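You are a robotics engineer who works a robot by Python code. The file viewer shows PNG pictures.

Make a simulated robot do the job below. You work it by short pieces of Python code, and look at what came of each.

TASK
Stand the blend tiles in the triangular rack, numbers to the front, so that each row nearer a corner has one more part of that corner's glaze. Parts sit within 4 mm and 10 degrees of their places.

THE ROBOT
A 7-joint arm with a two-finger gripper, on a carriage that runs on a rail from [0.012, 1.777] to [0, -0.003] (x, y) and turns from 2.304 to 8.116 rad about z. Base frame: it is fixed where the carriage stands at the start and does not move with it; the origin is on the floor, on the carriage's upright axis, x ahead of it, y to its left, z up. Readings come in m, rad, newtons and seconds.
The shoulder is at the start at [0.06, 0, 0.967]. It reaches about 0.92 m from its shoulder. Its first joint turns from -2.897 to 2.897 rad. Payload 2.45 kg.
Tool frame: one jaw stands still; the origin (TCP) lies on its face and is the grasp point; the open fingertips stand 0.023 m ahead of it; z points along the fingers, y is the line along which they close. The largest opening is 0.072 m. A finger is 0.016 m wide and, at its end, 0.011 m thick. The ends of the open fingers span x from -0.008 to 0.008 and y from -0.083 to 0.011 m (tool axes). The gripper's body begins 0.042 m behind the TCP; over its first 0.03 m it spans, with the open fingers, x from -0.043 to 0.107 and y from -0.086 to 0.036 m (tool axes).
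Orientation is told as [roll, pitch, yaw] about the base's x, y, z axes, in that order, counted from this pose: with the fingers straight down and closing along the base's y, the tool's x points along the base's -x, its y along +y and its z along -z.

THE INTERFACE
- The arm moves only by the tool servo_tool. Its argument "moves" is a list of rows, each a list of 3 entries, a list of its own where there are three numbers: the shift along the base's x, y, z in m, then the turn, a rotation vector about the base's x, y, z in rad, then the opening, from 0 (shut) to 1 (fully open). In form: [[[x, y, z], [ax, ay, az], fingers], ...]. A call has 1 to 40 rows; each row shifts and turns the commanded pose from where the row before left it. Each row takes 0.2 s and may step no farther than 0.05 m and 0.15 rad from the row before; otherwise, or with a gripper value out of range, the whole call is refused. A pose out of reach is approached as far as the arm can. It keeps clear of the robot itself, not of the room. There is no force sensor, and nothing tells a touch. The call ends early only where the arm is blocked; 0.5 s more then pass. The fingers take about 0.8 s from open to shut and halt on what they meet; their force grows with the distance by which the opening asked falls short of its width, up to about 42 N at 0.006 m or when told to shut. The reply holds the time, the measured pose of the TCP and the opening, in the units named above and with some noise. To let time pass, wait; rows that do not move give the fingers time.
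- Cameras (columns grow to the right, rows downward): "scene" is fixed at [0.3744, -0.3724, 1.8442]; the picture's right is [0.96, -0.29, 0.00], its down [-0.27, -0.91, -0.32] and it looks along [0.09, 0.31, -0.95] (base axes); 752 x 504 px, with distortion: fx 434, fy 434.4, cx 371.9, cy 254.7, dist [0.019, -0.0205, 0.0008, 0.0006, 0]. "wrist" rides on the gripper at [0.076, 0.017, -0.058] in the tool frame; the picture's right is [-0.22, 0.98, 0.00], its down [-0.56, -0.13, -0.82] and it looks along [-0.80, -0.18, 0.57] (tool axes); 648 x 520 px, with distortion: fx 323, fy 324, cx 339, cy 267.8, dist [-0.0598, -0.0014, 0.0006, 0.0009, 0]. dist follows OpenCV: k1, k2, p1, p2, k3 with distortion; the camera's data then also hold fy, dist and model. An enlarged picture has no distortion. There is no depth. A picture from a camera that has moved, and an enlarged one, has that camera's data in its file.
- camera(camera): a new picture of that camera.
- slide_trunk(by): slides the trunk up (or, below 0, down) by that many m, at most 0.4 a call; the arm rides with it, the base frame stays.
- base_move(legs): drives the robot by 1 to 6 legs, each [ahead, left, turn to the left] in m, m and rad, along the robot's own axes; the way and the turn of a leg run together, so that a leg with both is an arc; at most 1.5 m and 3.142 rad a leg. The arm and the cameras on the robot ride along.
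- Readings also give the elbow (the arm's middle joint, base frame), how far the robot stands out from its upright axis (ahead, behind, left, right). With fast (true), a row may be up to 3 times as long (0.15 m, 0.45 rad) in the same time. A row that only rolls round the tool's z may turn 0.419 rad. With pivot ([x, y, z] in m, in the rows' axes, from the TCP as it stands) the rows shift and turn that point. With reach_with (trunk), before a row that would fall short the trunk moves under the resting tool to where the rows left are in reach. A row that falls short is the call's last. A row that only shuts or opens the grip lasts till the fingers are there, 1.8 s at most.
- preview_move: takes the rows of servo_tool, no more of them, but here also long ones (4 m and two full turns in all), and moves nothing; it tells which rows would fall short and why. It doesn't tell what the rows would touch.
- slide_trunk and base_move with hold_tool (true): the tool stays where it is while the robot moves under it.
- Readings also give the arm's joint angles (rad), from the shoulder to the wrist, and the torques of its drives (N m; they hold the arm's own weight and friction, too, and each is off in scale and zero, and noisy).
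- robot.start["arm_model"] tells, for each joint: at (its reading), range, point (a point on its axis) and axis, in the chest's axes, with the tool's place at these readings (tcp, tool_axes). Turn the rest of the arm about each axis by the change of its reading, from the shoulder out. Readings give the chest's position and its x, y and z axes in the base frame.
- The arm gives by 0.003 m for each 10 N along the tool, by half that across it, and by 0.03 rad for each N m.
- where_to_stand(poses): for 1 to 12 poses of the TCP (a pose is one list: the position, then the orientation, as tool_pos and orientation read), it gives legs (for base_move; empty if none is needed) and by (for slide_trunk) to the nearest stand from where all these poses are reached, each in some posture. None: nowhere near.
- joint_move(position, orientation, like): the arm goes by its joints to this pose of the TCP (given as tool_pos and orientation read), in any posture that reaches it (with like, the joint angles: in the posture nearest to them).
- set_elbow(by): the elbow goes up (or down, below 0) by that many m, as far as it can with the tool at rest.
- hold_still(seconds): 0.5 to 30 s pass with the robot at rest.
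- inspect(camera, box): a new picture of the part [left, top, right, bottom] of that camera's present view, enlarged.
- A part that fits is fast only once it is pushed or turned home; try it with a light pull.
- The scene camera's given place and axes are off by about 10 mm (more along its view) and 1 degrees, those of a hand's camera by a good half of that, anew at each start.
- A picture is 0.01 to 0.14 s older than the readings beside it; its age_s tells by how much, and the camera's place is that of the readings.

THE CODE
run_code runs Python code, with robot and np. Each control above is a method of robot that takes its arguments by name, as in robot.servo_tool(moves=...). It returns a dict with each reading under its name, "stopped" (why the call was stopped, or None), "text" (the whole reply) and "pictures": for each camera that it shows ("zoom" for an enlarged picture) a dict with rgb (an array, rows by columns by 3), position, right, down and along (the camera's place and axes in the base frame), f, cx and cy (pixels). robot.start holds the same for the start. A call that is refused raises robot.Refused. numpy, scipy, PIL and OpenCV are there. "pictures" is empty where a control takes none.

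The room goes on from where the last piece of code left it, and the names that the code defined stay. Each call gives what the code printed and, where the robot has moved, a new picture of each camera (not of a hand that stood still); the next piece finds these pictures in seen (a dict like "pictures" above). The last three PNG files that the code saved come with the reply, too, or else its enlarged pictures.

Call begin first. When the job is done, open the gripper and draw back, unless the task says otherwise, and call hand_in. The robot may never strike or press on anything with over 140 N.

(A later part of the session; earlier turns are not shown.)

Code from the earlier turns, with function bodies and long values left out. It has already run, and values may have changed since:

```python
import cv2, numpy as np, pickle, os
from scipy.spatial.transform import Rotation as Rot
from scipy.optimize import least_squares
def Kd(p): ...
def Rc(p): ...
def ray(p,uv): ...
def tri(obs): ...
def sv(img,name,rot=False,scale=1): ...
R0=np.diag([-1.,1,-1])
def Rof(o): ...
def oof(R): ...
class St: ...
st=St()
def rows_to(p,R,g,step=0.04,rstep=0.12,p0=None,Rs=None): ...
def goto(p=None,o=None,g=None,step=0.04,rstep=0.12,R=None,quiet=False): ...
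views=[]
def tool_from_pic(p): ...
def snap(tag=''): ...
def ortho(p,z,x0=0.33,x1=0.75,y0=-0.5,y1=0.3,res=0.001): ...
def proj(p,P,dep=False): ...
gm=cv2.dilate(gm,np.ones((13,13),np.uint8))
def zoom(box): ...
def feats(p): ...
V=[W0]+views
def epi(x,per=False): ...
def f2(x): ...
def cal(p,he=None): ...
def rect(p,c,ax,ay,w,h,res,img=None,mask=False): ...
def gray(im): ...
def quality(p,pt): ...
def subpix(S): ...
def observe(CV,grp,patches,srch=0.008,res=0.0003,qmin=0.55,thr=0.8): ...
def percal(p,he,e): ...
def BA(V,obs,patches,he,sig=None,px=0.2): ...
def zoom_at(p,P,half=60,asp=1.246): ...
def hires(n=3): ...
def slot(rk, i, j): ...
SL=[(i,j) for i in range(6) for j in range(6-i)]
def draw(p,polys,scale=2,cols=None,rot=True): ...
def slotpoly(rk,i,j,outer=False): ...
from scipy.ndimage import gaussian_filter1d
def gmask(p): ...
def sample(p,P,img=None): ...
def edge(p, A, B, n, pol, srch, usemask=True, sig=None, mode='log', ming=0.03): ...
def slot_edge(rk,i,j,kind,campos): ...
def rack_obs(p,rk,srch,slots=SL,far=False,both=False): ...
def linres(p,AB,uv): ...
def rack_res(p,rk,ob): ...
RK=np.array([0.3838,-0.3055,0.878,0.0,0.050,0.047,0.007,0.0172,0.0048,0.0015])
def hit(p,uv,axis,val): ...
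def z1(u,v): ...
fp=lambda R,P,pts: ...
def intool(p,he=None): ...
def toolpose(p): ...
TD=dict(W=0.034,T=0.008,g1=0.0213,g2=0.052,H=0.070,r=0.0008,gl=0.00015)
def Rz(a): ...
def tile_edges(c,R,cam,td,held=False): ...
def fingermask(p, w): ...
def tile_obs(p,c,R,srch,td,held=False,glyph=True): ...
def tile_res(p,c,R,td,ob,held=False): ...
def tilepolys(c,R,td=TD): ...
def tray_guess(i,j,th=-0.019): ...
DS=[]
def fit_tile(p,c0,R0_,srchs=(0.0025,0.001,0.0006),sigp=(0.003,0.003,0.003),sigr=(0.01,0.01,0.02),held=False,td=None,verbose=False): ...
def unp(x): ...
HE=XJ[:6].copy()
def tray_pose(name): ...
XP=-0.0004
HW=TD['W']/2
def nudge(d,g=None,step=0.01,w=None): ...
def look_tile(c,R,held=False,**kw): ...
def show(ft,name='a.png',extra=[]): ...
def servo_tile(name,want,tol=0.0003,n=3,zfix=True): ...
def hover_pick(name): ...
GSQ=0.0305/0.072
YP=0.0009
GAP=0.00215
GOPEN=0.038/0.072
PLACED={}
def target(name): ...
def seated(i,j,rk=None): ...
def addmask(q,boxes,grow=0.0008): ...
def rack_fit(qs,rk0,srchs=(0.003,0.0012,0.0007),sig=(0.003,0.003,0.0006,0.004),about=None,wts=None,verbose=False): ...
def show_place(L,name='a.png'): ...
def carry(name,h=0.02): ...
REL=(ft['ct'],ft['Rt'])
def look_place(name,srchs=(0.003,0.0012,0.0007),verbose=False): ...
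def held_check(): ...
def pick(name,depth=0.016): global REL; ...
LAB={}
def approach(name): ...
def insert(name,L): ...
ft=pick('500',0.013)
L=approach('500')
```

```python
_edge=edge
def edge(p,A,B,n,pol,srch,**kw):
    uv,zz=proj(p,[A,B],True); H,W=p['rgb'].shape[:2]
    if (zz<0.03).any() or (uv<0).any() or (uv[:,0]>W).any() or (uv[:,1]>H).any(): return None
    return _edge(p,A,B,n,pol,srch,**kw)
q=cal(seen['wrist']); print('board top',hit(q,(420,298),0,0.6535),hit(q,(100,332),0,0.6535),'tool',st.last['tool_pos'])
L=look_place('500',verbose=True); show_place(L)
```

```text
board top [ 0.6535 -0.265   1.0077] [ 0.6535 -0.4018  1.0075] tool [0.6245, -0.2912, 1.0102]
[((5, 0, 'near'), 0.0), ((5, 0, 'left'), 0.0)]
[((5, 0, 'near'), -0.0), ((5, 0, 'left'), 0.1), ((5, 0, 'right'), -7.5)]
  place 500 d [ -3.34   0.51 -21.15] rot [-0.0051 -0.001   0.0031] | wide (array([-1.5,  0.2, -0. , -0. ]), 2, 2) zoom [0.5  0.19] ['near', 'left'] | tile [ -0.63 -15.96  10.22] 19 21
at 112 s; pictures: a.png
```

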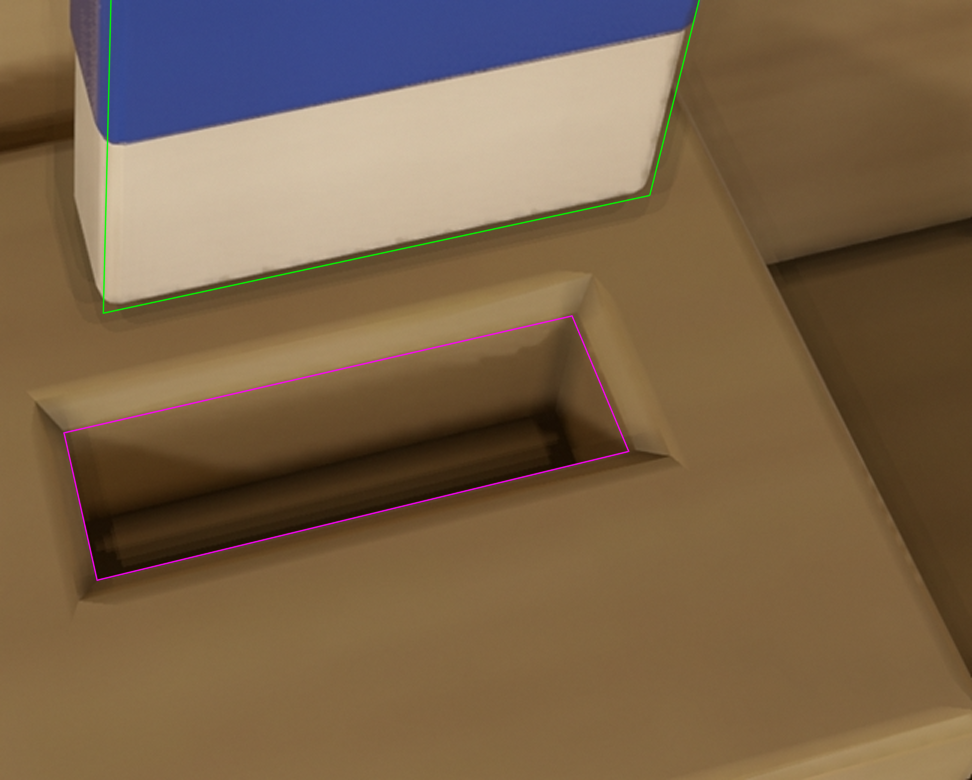

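```python
def align(name,L):
    nudge(L['d']+[-0.0003,0,0.004],step=0.008)
    L=look_place(name); assert 'near' in L['own'] and np.abs(L['d'][:2]).max()<0.002 and np.abs(L['w']).max()<0.02,'align check'
    if np.abs(L['d'][:2]).max()>0.0008:
        nudge(L['d']+[0,0,0.003]); L=look_place(name); assert 'near' in L['own'] and np.abs(L['d'][:2]).max()<0.0015
    return L
def approach(name):
    carry(name,0.022)
    L=look_place(name)
    assert L['rw'] is not None and L['rw']['inl']>=0.7*L['rw']['n'] and np.abs(L['rw']['x'][:2]).max()<0.0028 and 'near' in L['own'] and len(L['own'])>=2,'rack check'
    return align(name,L)
L=align('500',L); show_place(L)
ft=insert('500',L); show(ft,'b.png')
# shelf post beside the tray
for nm,ob in [('post near-left edge at bench',[(V[0],(584,60)),(V[11],(540,178)),(views[-3],(585,78))])]:
    print(nm,tri([(cal(p),uv) for p,uv in ob]))
for p,uvs in[(V[0],[(590,90),(648,165),(598,18),(648,60)]),(V[11],[(545,215),(648,365),(552,178),(648,250)])]:
    print([hit(cal(p),uv,1,0.30).round(3) for uv in uvs])
```

```text
Traceback (most recent call last):
  File "code31", line 13, in <module>
    L=align('500',L); show_place(L)
  File "code31", line 4, in align
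    L=look_place(name); assert 'near' in L['own'] and np.abs(L['d'][:2]).max()<0.002 and np.abs(L['w']).max()<0.02,'align check'
  File "code26", line 12, in look_place
    sc,ex,ey=slot(rf['rk'],i,j); bot=ft['c']-ft['R'][:,2]*TD['H']
                  ~~^^^^^^
TypeError: 'NoneType' object is not subscriptable
at 113 s; pictures: scene, wrist, 326_zoom.png, 327_zoom.png
```

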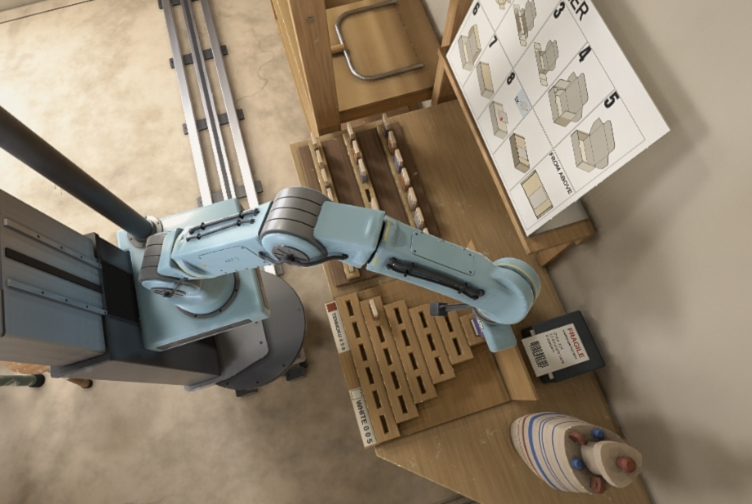

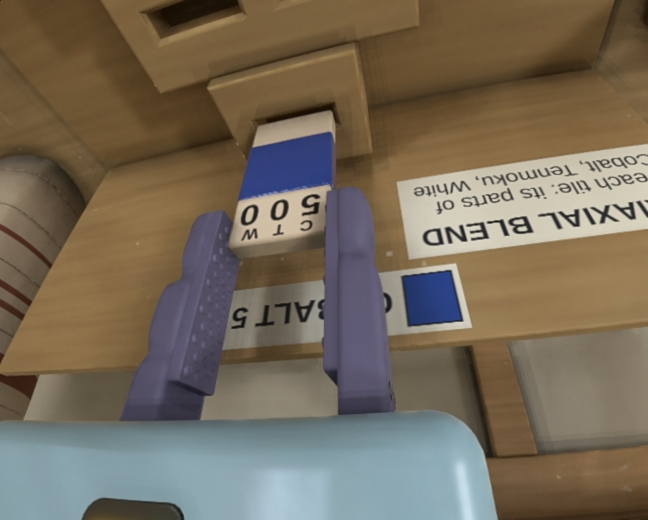

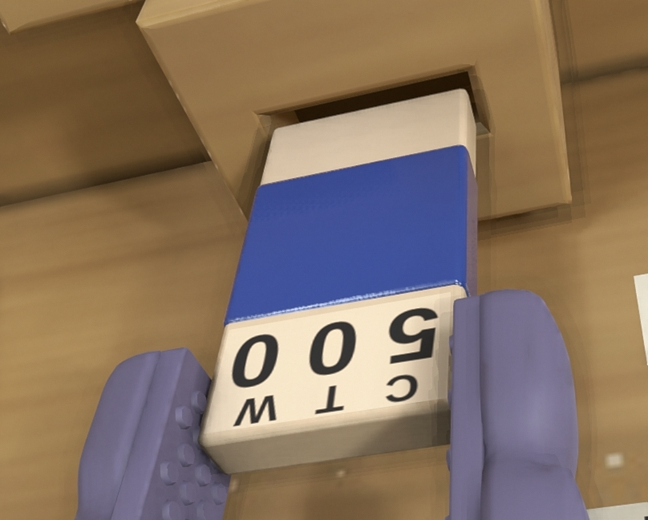

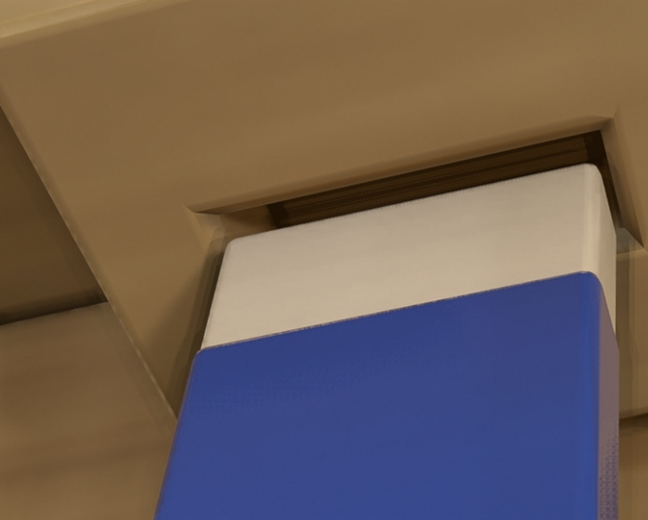

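```python
def _edge(p,A,B,n,pol,srch,usemask=True,sig=None,mode='log',ming=0.03):
    mid=(A+B)/2; d=B-A
    q=proj(p,[mid,mid+n*1e-3,mid+d/np.linalg.norm(d)*1e-3]); t=q[2]-q[0]; t/=np.linalg.norm(t); w=q[1]-q[0]
    ppm=abs(w[0]*t[1]-w[1]*t[0])*1e3
    if not np.isfinite(ppm) or ppm<300 or ppm>1e5: return None
    step=0.25/ppm; N=int(srch/step)+14
    s=np.arange(-N,N+1)*step
    P=A[None,None]+np.linspace(0,1,15)[:,None,None]*d+s[None,:,None]*n
    if 'f32' not in p: p['f32']=p['rgb'].astype(np.float32)
    v,ok,m=sample(p,P,p['f32'])
    if not ok.all(): return None
    mk=gm if 'dist' in p and p.get('open',True) else cv2.dilate(gmask(p),np.ones((5,5),np.uint8))
    bad=cv2.remap(mk,m[...,0],m[...,1],cv2.INTER_NEAREST).any(0)
    if bad.any() and (pol==0 or bad[N]): return None
    bad=np.convolve(bad,np.ones(13),'same')>0
    prof=np.median(v,0)
    if pol==0: g=np.linalg.norm(gaussian_filter1d(prof,sig or 3,axis=0,order=1),axis=1)/prof.mean()*4
    else:
        y=prof.mean(1); g=pol*gaussian_filter1d(y,sig or 3,order=1)/y.mean()*4
    g2=np.where(bad,-1,g)
    k=12+np.argmax(g2[12:-12])
    if k<=12 or k>=len(g)-13 or g2[k]<ming or bad[k-1] or bad[k+1]: return None
    o=s[k]+step*0.5*(g[k-1]-g[k+1])/(g[k-1]-2*g[k]+g[k+1])
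    return proj(p,mid+o*n)[0],o,g[k]
_slot_edge=slot_edge
def slot_edge(rk,i,j,kind,campos):
    A,B,n,pol=_slot_edge(rk,i,j,kind,campos)
    if kind=='left': A,B=A-(B-A)*0.15,A+(B-A)*0.6
    return A,B,n,pol
def look_place(name,srchs=(0.003,0.0012,0.0007),verbose=False,low=False):
    i,j=target(name)
    ft=look_tile(None,None,held=True,rel=REL,srchs=(0.0012,0.0006),sigp=(0.001,0.0005,0.001),sigr=(0.004,0.01,0.01))
    p=ft['p']; fingermask(p,st.last['gripper_width']); qw=cal(p)
    z=zoom_at(p,slot(RK,i,j)[0]+[0,-0.008,0.002],50); fingermask(z,st.last['gripper_width']); qz=cal(z)
    boxes=[(ft['c'],ft['R'],TD['H'])]+[seated(*s)+(0.055,) for s in PLACED.values()]
    addmask(qw,boxes); addmask(qz,boxes,0.0)
    rw=rack_fit([qw],RK,srchs,about=(i,j),verbose=verbose)
    good=rw is not None and rw['inl']>=6
    rk=(rw['rk'] if good else RK).copy(); rk[0]+=0.0005 if good else -0.0003
    rf=rack_fit([qz],rk,(0.0012,0.0006) if good else (0.0022,0.0012,0.0006),sig=(0.001,0.001,0.00002,0.001) if good else (0.002,0.002,0.00002,0.001),about=(i,j),verbose=verbose)
    assert rf is not None,'no slot edges'
    sc,ex,ey=slot(rf['rk'],i,j); bot=ft['c']-ft['R'][:,2]*TD['H']
    d=sc-bot; w=Rot.from_matrix(Rz(rf['rk'][3])@ft['R'].T).as_rotvec()
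    own=[o[2] for o,a in zip(rf['obs'],rf['res']) if o[:2]==(i,j) and abs(a)<3.5]
    print('  place',name,'d',(d*1e3).round(2),'rot',w.round(3),'| wide',None if rw is None else ((rw['x']*1e3).round(1),rw['inl'],rw['n']),'zoom',(rf['x'][:2]*1e3).round(2),own,'| tile',(ft['ct']*1e3).round(2),ft['inl'],ft['n'])
    return dict(ft=ft,rf=rf,rw=rw,d=d,w=w,qz=qz,qw=qw,bot=bot,own=own)
L=look_place('500',verbose=True); show_place(L)
```

```text
[((5, 0, 'near'), 0.0), ((5, 0, 'left'), 0.0)]
  place 500 d [ 1.62 -0.67 -4.49] rot [-0.004  0.001  0.003] | wide None zoom [-0.35  0.58] ['near', 'left'] | tile [ -0.56 -15.95  10.16] 19 21
at 113 s; pictures: a.png
```

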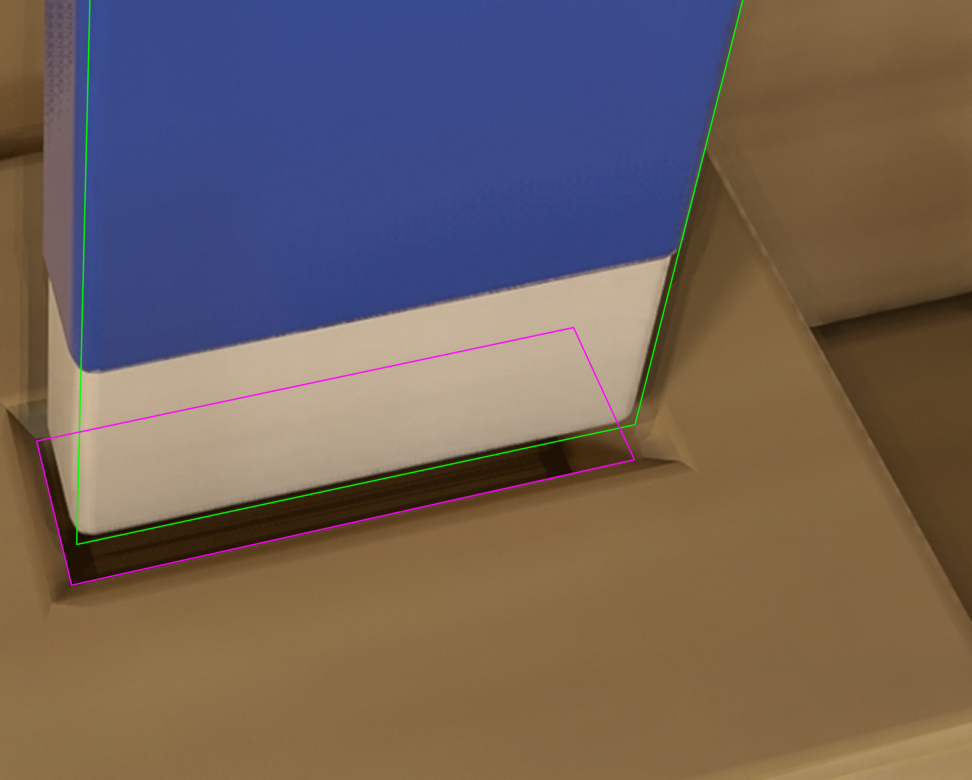

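```python
def fine(name,L):
    for k in range(4):
        assert 'near' in L['own'] and np.abs(L['d'][:2]).max()<0.003 and np.abs(L['w']).max()<0.02,'align check'
        if np.abs(L['d'][:2]).max()<0.0007 and L['d'][2]>-0.0055: break
        nudge([0.8*L['d'][0],0.8*L['d'][1],L['d'][2]+0.0035]); L=look_place(name)
    assert np.abs(L['d'][:2]).max()<0.001
    return L
def align(name,L):
    nudge([0.8*L['d'][0],0.8*L['d'][1],L['d'][2]+0.0045],step=0.008)
    return fine(name,look_place(name))
L=fine('500',L); show_place(L)
ft=insert('500',L); show(ft,'b.png')
print('post',tri([(cal(p),uv) for p,uv in [(V[0],(584,60)),(V[11],(540,178)),(views[-3],(585,78))]]))
for p,uvs in[(V[0],[(590,90),(648,165),(598,18),(648,60)]),(V[11],[(545,215),(648,365),(552,178),(648,250)])]:
    print([hit(cal(p),uv,1,0.30).round(3) for uv in uvs])
```

```text
place 500 d [ 0.39  0.67 -2.4 ] rot [-0.003 -0.002  0.004] | wide (array([ 0. ,  0.5, -0. , -0. ]), 1, 1) zoom [-0.52 -0.66] ['near', 'left'] | tile [ -0.61 -15.96  10.21] 19 21
  in hand shift [-0.24 -0.08  0.25] [0.0002 0.0019 0.    ] 12 14 top [ 0.6217 -0.3067  0.9726] tq [-20.65, -7.46]
  in hand shift [-0.32 -0.1   0.32] [-0.0001  0.004  -0.0006] 12 14 top [ 0.6221 -0.3077  0.9677] tq [-20.2, -7.44]
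  SEATED 500 [  0.6  -1.7   0.6 -29.9 -34.3  -1.7] 8 10
post (array([0.3847, 0.2188, 0.953 ]), [0.003168458390765322, 0.0011828393438611026, 0.004299060514746143])
[array([0.476, 0.3  , 0.855]), array([0.483, 0.3  , 0.977]), array([0.411, 0.3  , 0.829]), array([0.413, 0.3  , 0.92 ])]
[array([0.452, 0.3  , 0.852]), array([0.469, 0.3  , 1.022]), array([0.419, 0.3  , 0.836]), array([0.416, 0.3  , 0.972])]
at 120 s; pictures: scene, wrist, a.png, b.png
```

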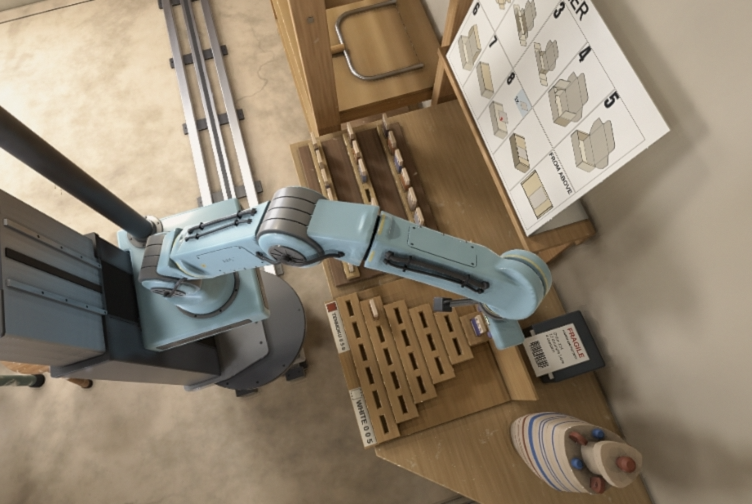

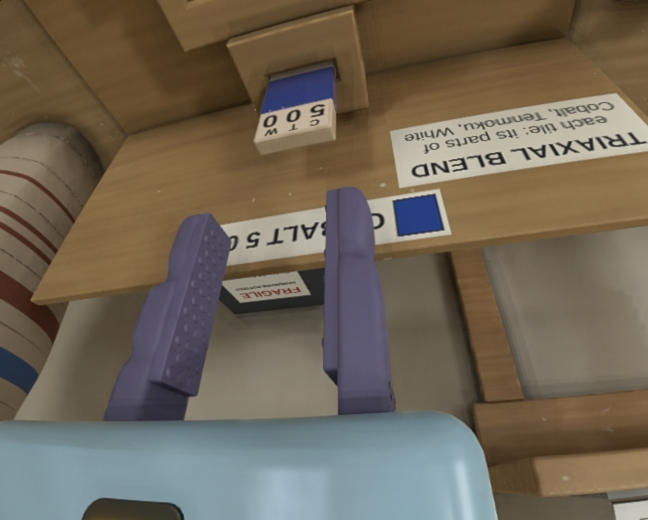

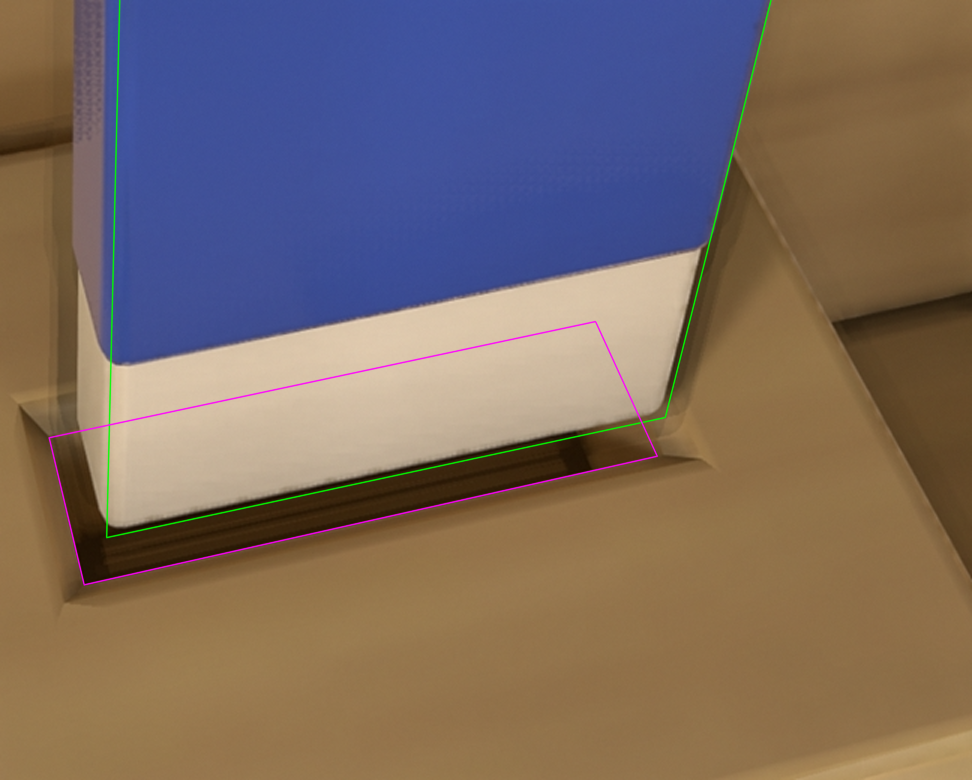

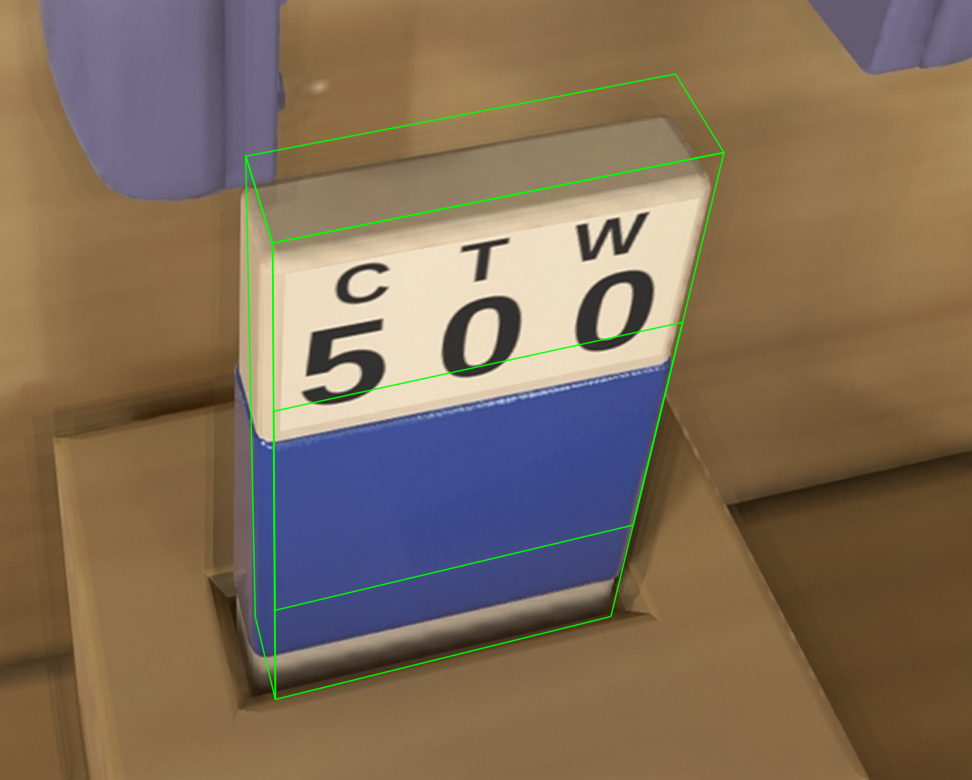

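```python
goto([0.56,-0.29,1.07],quiet=True)
RZ=[]
for P,O in [([0.55,-0.27,1.04],[0,0.15,0.2]),([0.56,-0.35,1.06],[0,0.4,0.5]),([0.48,-0.33,1.01],[0,0.1,0.2]),([0.50,-0.22,1.04],[0,0.4,-0.1]),([0.42,-0.27,1.02],[0,0.2,0.2]),([0.38,-0.36,1.0],[0,0.15,0.3]),([0.43,-0.36,1.03],[0,0.5,0.4]),([0.36,-0.22,1.02],[0,0.1,0.0])]:
    goto(P,O,quiet=True); st.last=robot.hold_still(seconds=0.5); p=snap('rack2'); fingermask(p,0.038); q=cal(p)
    cand=[]
    for s_ in SL:
        if s_ in PLACED.values(): continue
        c=slot(RK,*s_)[0]; uv,zz=proj(q,c,True); v=q['position']-c; uv=uv[0]
        if zz[0]>0.05 and 40<uv[0]<608 and 25<uv[1]<390 and not p['mask'][int(uv[1]),int(uv[0])] and v[2]/np.linalg.norm(v)>0.6: cand.append((np.linalg.norm(v),s_))
    cand.sort(); zs=[]
    for _,s_ in (cand[:5]+cand[5::2])[:10]:
        z=zoom_at(p,slot(RK,*s_)[0],48); fingermask(z,0.038); addmask(z2:=cal(z),[seated(*t)+(0.055,) for t in PLACED.values()],0.003); z['mask']=z2['mask']; zs.append((s_,z))
    RZ.append(zs)
print([len(z) for z in RZ])
EZ=np.zeros((len(RZ),6)); RK2=RK.copy()
for srch in[0.002,0.001,0.0006]:
    OB=[[rack_obs(percal(z,HE,e),RK2,srch,[s_],far=srch<0.001) for s_,z in zs] for zs,e in zip(RZ,EZ)]
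    def f(x):
        rk=RK2.copy(); rk[:9]=x[:9]; E=x[9:].reshape(-1,6)
        return np.concatenate([rack_res(percal(z,HE,e),rk,ob)/(0.7 if srch<0.002 else 3) for zs,e,obs_ in zip(RZ,E,OB) for (s_,z),ob in zip(zs,obs_) if ob]+[(E/np.repeat([0.0005,0.0006],3)).ravel(),[(x[8]-0.00455)/0.0001]])
    s=least_squares(f,np.r_[RK2[:9],EZ.ravel()],loss='soft_l1',x_scale=0.001,max_nfev=10)
    RK2[:9]=s.x[:9]; EZ=s.x[9:].reshape(-1,6); n=sum(len(o) for a in OB for o in a)
    print(RK2*1e3,n,np.median(np.abs(s.fun[:n])))
print(EZ*1e3); print(np.sqrt(np.diag(np.linalg.inv(s.jac.T@s.jac)))[:9]*1e3)
```

```text
[5, 6, 7, 9, 10, 8, 10, 9]
[ 382.2118 -305.2779  876.6738   -5.7374   49.9268   47.9112    6.9993   17.4398    4.55      1.5   ] 130 0.19137936870233874
[ 382.0766 -305.2993  877.0035   -5.4046   49.9519   47.9541    6.9553   17.5265    4.55      1.5   ] 131 0.28879895801779615
[ 382.0917 -305.3156  877.0587   -5.3645   49.9446   47.9386    6.9442   17.5552    4.5798    1.5   ] 185 0.19528741271937988
[[-0.0032 -0.0771 -0.1483  0.8768 -0.5507  0.2165]
 [ 0.0606 -0.0554  0.1249 -0.0572  1.1071  0.0388]
 [ 0.1718 -0.0789 -0.2511  0.5176  0.529   0.0586]
 [-0.1792  0.2208  0.068  -0.1933 -0.0897 -0.5512]
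 [-0.0664  0.0679  0.2688 -0.2716  0.0826 -0.1485]
 [ 0.0357  0.017  -0.1315  0.1518  0.0519 -0.2983]
 [-0.0705 -0.0649  0.6569 -0.2387 -0.2577  1.3301]
 [ 0.0542  0.0094 -0.6587 -0.3849 -0.3894 -0.0306]]
[0.2641 0.2722 0.6097 0.2784 0.1262 0.1214 0.0458 0.0474 0.0141]
at 134 s; pictures: scene, wrist, 437_zoom.png, 438_zoom.png, 439_zoom.png
```

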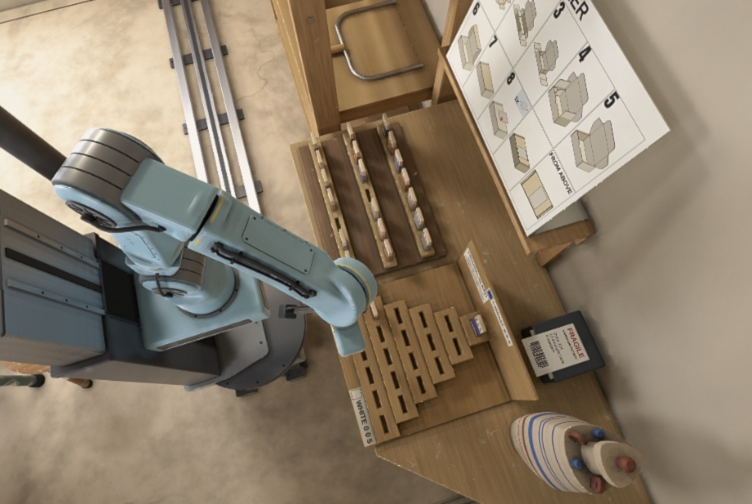

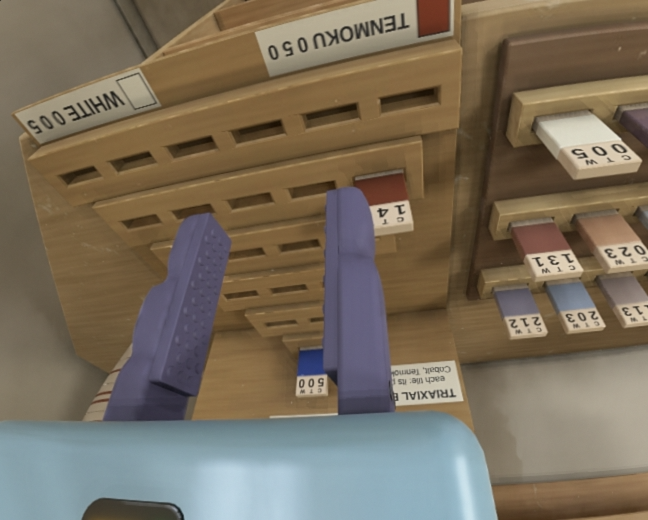

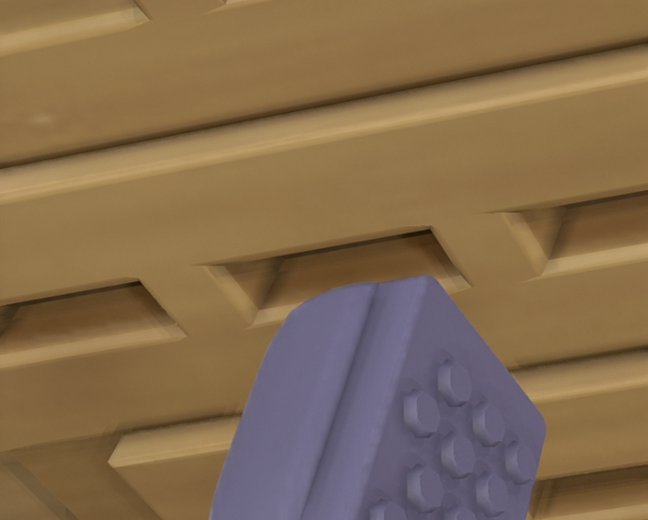

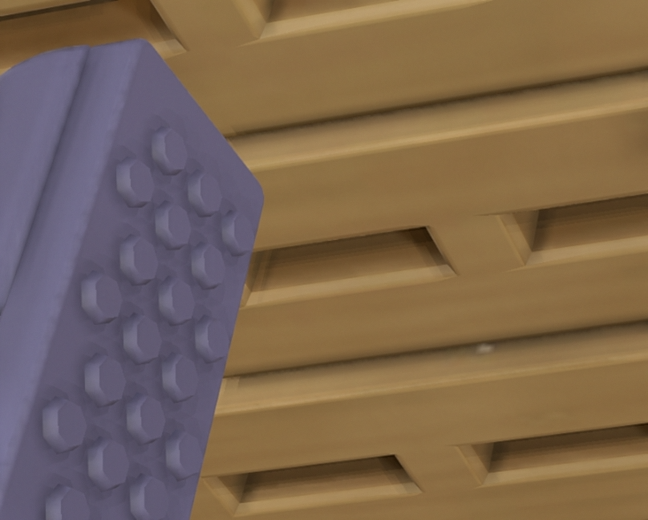

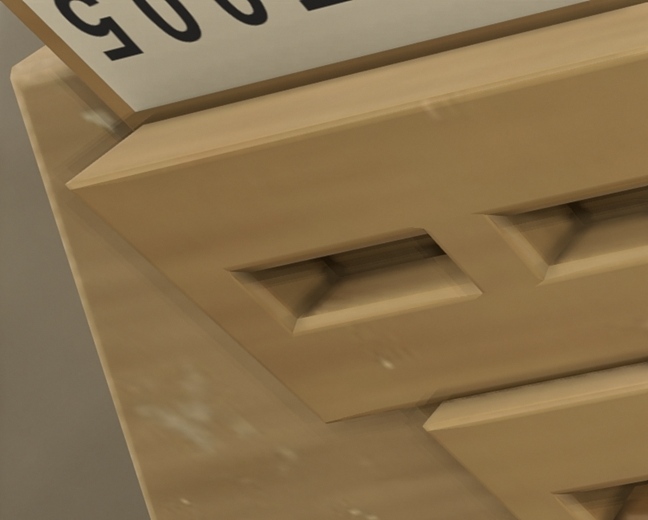

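```python
RK=RK2.copy()
i_,j_,z_=DS[0][0]; ft_=fit_tile(cal(z_),*tray_guess(i_,j_),sigr=(0.003,0.003,0.005))
LC=np.array([-TD['T']/2,0.0003,-0.0036]); CTW=gray(rect(cal(z_),ft_['c']+ft_['R']@LC,-ft_['R'][:,1],-ft_['R'][:,2],0.026,0.0054,0.0002))
_fit_tile=fit_tile
def fit_tile(p,c0,R0_,held=False,coarse=True,**kw):
    c1=c0
    if coarse and not held:
        n=35; res=0.0002
        I=gray(rect(p,c0+R0_@LC,-R0_[:,1],-R0_[:,2],(CTW.shape[1]+2*n)*res,(CTW.shape[0]+2*n)*res,res))
        d,mx=subpix(cv2.matchTemplate(I,CTW,cv2.TM_CCOEFF_NORMED))
        if mx>0.7:
            d=(d-n)*res; sh=-R0_[:,1]*d[0]-R0_[:,2]*d[1]; v=c0-p['position']; v/=np.linalg.norm(v)
            c1=c0+sh-v*(sh@v)
    ft=_fit_tile(p,c1,R0_,held=held,**kw)
    if ft is not None:
        piv=np.array([0,0,-0.03]); ft['x']=np.r_[R0_.T@(ft['c']+ft['R']@piv-c0-R0_@piv),ft['x'][3:]]
    return ft
goto([0.45,-0.27,1.04],[0,0,0],quiet=True)
for P in([0.58,-0.288,1.02],[0.60,-0.288,1.015]):
    goto(P,quiet=True); ft=look_tile(*seated(5,0),sigr=(0.02,0.03,0.02),verbose=True); print(ft['x']*1e3,ft['inl'],ft['n'])
show(ft,extra=[slotpoly(RK,5,0)])
goto([0.58,-0.288,1.06],quiet=True)
goto([0.40,0.17,1.06],[0,0,0.5],quiet=True); p=snap('post'); sv(p['rgb'],'b.png',True,1.5); PP1=p
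goto([0.44,0.14,1.12],[0,-0.3,0.9],quiet=True); p=snap('post'); sv(p['rgb'],'c.png',True,1.5); PP2=p
```

```text
{'R0': 0.0, 'R1': -0.02, 'R2': 0.01, 'R3': 0.0, 'g20': -0.0, 'g21': 0.0, 'top2': -0.01, 'g12': -0.0, 'g22': -0.0} [('W', 0.99)] [ 0.   -0.01]
[ 0.82   -0.5833 -2.3169  0.3303  8.5117 -1.6507] 11 11
{'R0': -0.07, 'R1': -0.06, 'L2': -0.01, 'R2': 0.01, 'L3': -0.0, 'R3': 0.03, 'g10': 0.01, 'g20': 0.01, 'top1': -0.22, 'g11': 0.0, 'g21': 0.0, 'top2': 0.02, 'g12': -0.01, 'g22': -0.0} [('T', 0.99), ('W', 0.98)] [ 0.03 -0.    0.02  0.02]
[ 1.0249 -0.1892 -2.052  -1.0653 -2.782  -1.849 ] 17 18
at 142 s; pictures: scene, wrist, a.png, b.png, c.png
```

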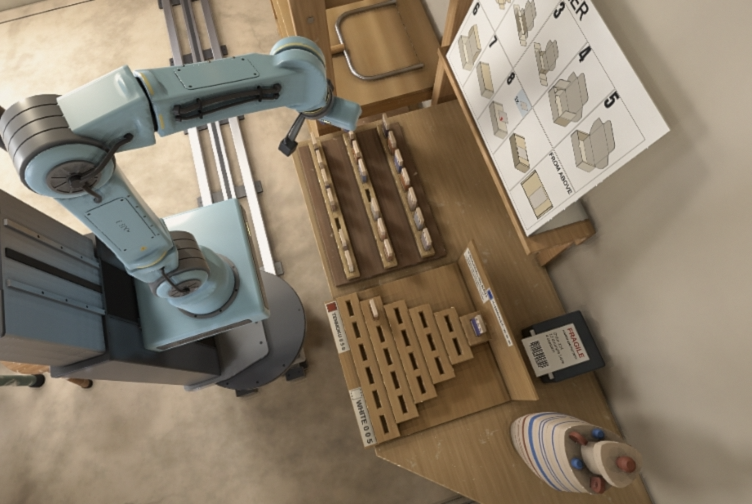

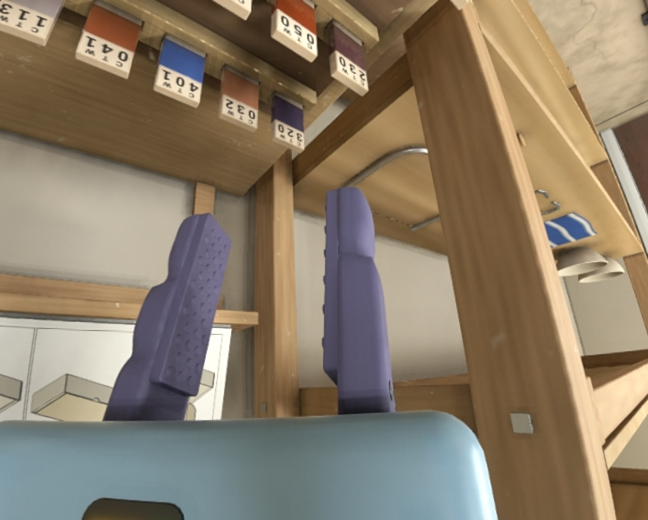

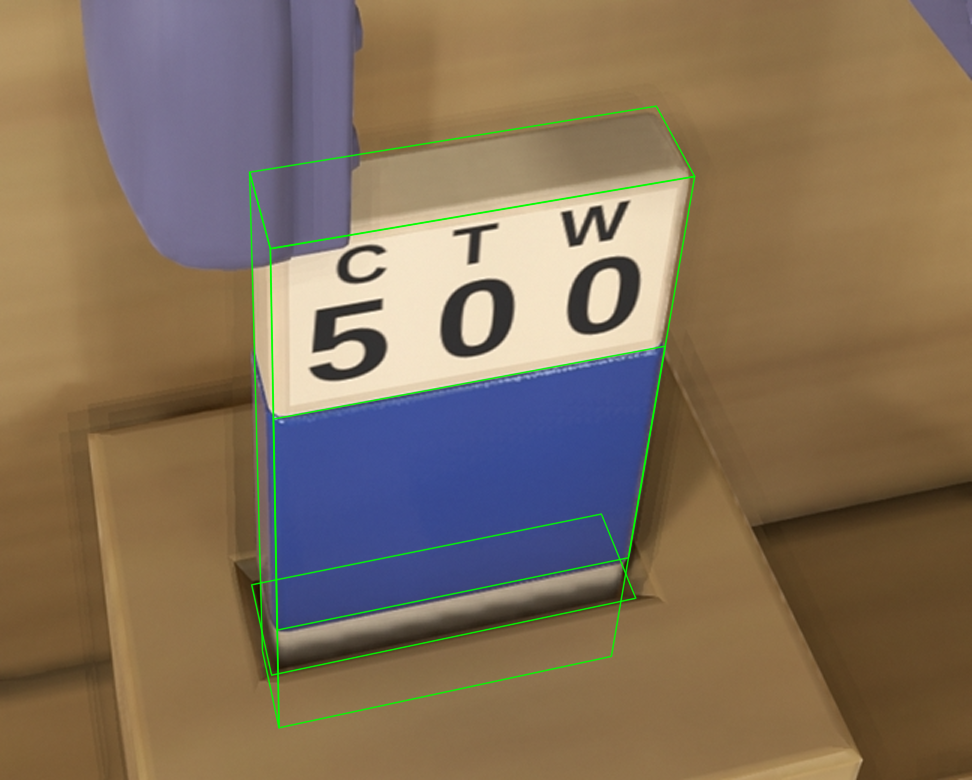

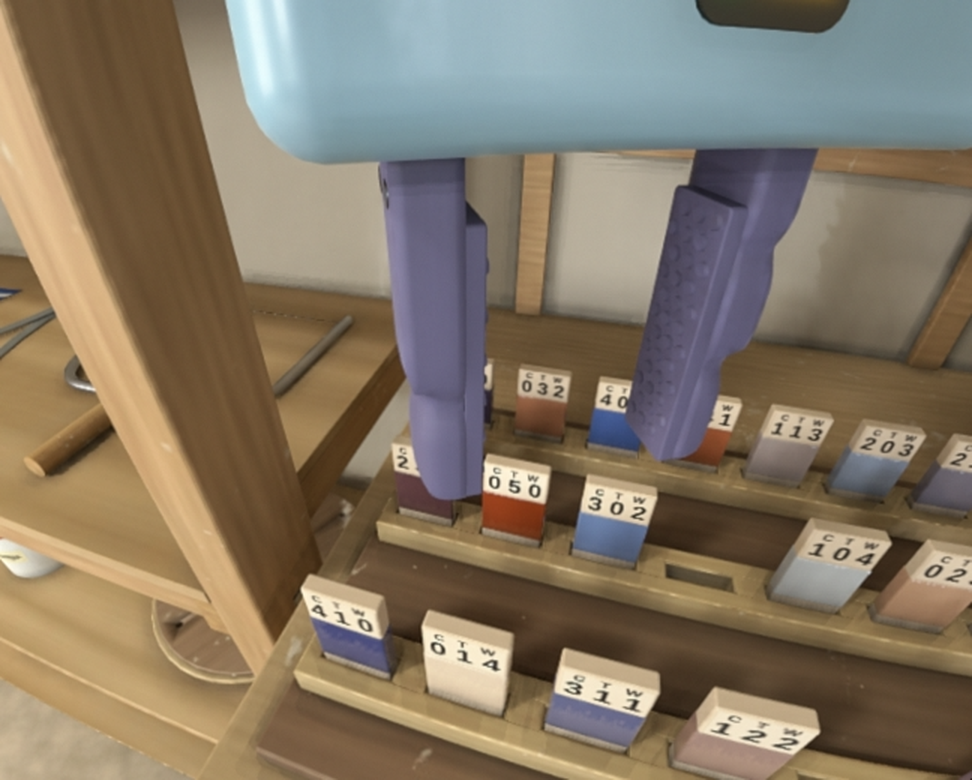

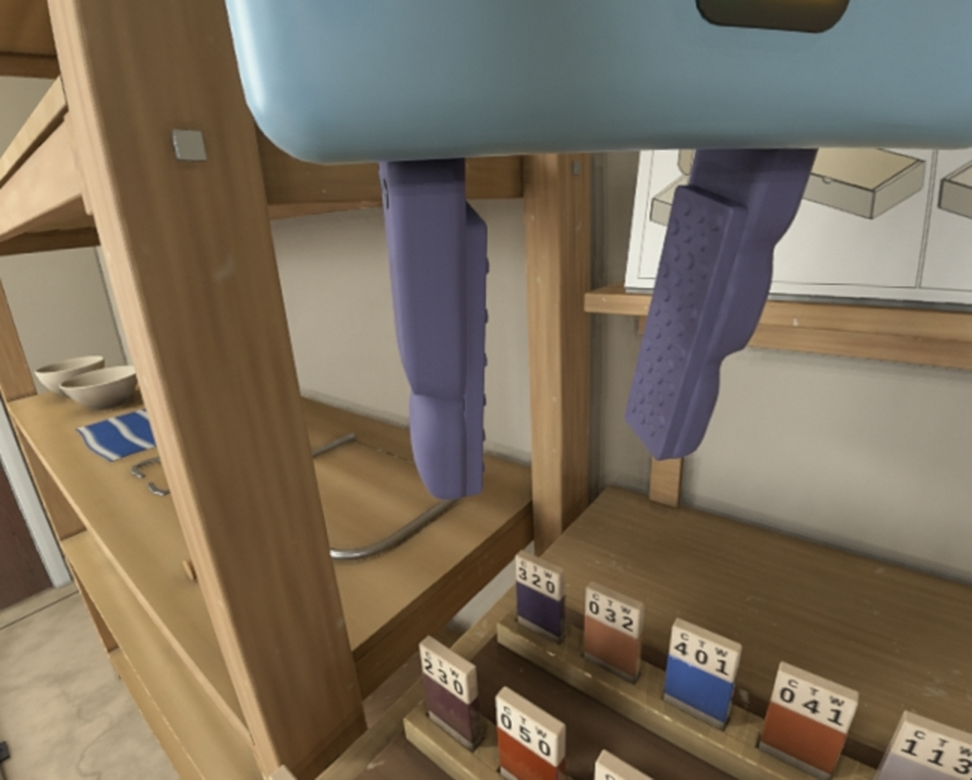

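```python
def vline(obs):
    A=[];b=[]
    for p,uv in obs:
        q=cal(p); v=ray(q,z1(*uv))[0][:2]; v/=np.linalg.norm(v); n=np.array([-v[1],v[0]]); A.append(n); b.append(n@q['position'][:2])
    x=np.linalg.lstsq(np.array(A),np.array(b),rcond=None)[0]; return x,np.array(A)@x-b
def un1(u,v): return ((647.5-u)*1.5,(519.5-v)*1.5)
print('corner',vline([(PP1,(40,130)),(PP1,(275,640)),(PP2,(85,90)),(PP2,(268,760)),(V[0],un1(648,60)),(V[0],un1(598,18))]))
print('far',vline([(PP1,(165,10)),(PP1,(318,555)),(PP2,(255,130)),(PP2,(365,725)),(V[0],un1(648,165)),(V[0],un1(590,90))]))
print(tray_pose('410')[0],tray_pose('320')[0])
goto([0.42,0.12,1.08],[0,0,-0.019],quiet=True)
r=robot.inspect(camera='scene',box=[180,30,400,220]); print(st.last['elbow'])
```

```text
corner (array([0.4379, 0.3216]), array([ 0.0072,  0.0104,  0.0023, -0.0006, -0.0084, -0.0109]))
far (array([0.508 , 0.3218]), array([ 0.0038,  0.0053,  0.0023,  0.0007, -0.0031, -0.009 ]))
[0.4173 0.2257 0.9365] [0.5964 0.2223 0.9365]
[0.1263, 0.0196, 1.3673]
at 145 s; pictures: scene, wrist, 455_zoom.png
```

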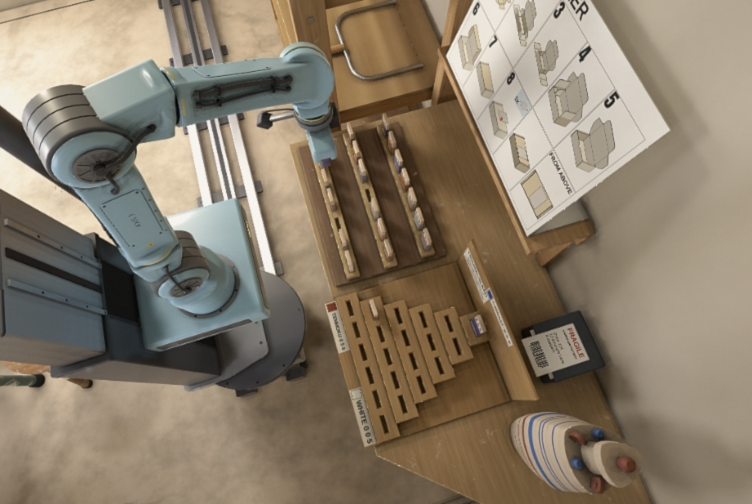

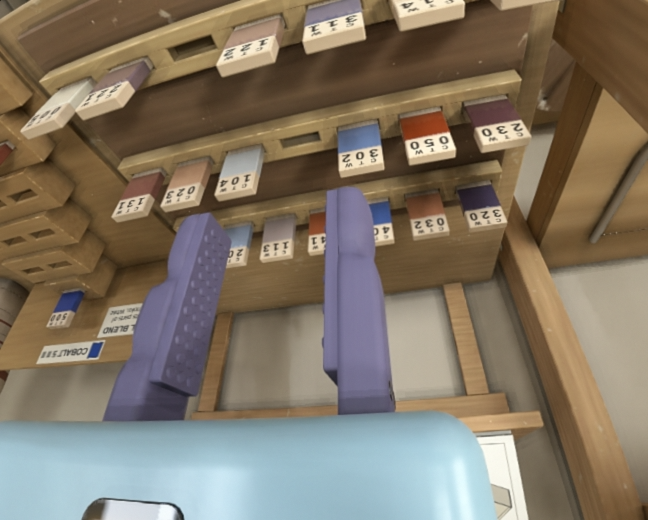

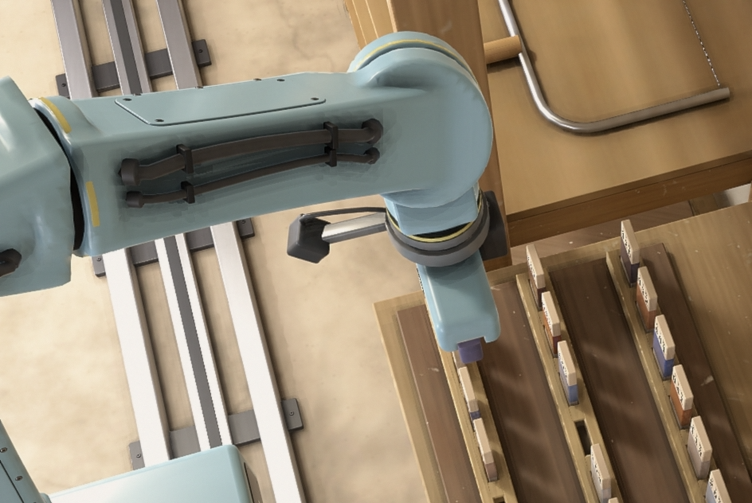

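```python
goto([0.52,0.12,1.08],[0,-0.15,1.5],quiet=True); PP3=snap('post')
goto([0.36,0.15,1.08],[0,0,0.8],quiet=True); PP4=snap('post')
goto([0.40,0.12,1.06],[0,0,-0.019],quiet=True)
ims=[]
for p in(PP1,PP2,PP3,PP4):
    im=rect(cal(p),[0.47,0.32,1.0],[1,0,0],[0,0,-1],0.2,0.4,0.0005)
    for k in range(0,400,40): cv2.line(im,(k,0),(k,800),(0,255,0),1)
    ims.append(im)
sv(np.hstack(ims),'a.png')
```

```text
at 151 s; pictures: scene, wrist, a.png
```

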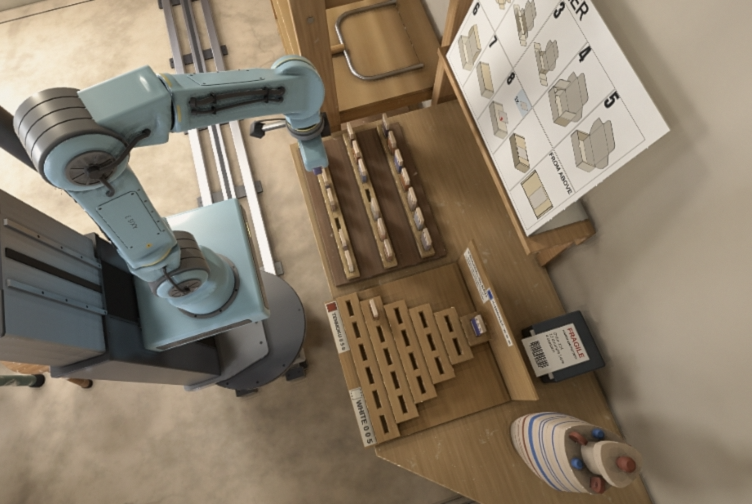

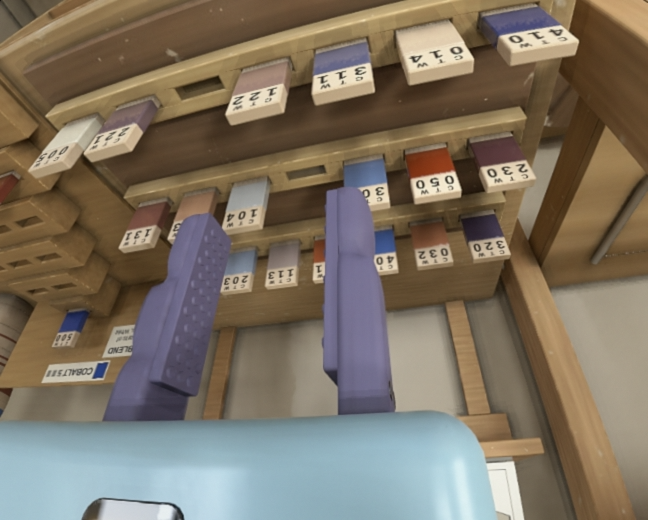

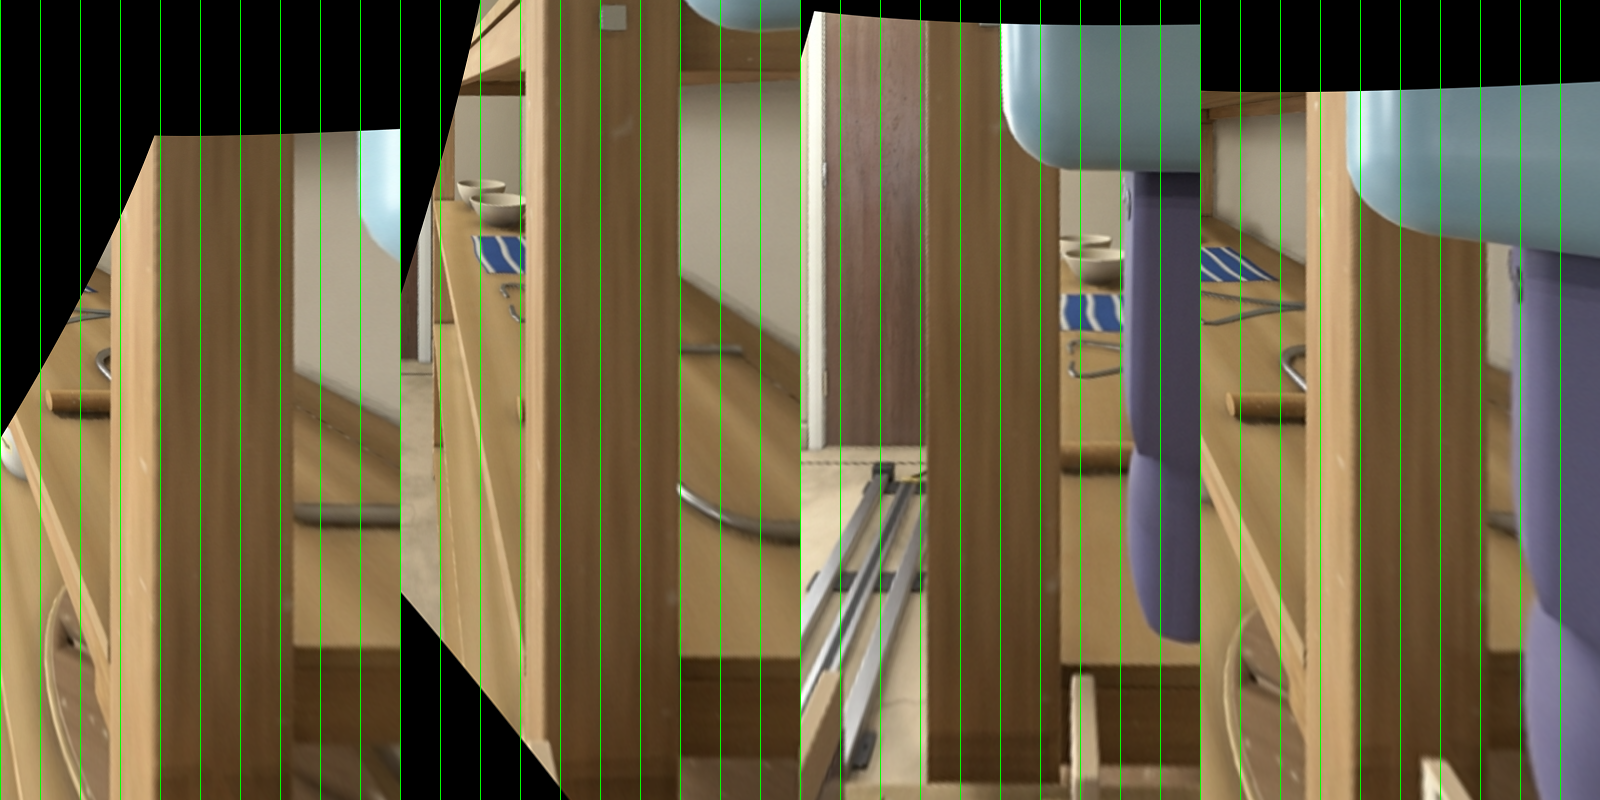

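```python
goto([0.38,-0.1,1.10],quiet=True)
r=goto([0.385,-0.36,1.10],[0,0,-1.3]); print(r['text'])
z=dict(robot.inspect(camera='scene',box=[250,270,490,450])['pictures']['zoom'])
tp=np.array(r['tool_pos']); Rt=Rof(r['orientation']); polys=[]; cols=[]
for h,rad,col in[(0.18,0.05,(0,255,0)),(0.18,0.06,(255,0,0)),(0.11,0.04,(255,255,0))]:
    a=np.linspace(0,2*np.pi,60); polys.append(tp+np.c_[rad*np.cos(a),rad*np.sin(a),0*a+h]); cols.append(col)
polys.append(tp+np.array([[0,0,-0.18],[0,0.1,-0.18]])@Rt.T); cols.append((0,0,255))
sv(draw(z,polys,1.5,cols,rot=False),'a.png')
```

```text
at [ 0.3863 -0.3594  1.0986] err mm [ 1.3  0.6 -1.4] rot err [-0.0007 -0.0012 -0.002 ] w 0.0379
t: 155.8
tool_pos: [0.3863, -0.3594, 1.0986]
orientation: [0.001, -0.001, -1.302]
gripper_width: 0.0379
joint angles: [0.447, 0.358, -0.536, 1.546, -0.26, 1.531, -0.154]
joint torques: [0.75, -12.26, -2.14, -7.59, -0.15, -0.17, 0.07]
elbow: [0.2113, -0.0937, 1.3359]
joints allow a turn about the tool's z of: [4.712, -3.142]
trunk travel left (down, up): [-0.45, 0.14]
robot x, y, heading: [0.0012, 0.0012, 0.003]
stands out: [0.446, 0.228, 1.988, 0.408]
chest position: [-0.0006, -0.0003, 0.9663]
chest axes: [[1.0, 0.0, 0.0001], [0.0, 1.0, -0.0003], [-0.0001, 0.0003, 1.0]]
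at 156 s; pictures: scene, wrist, a.png
```

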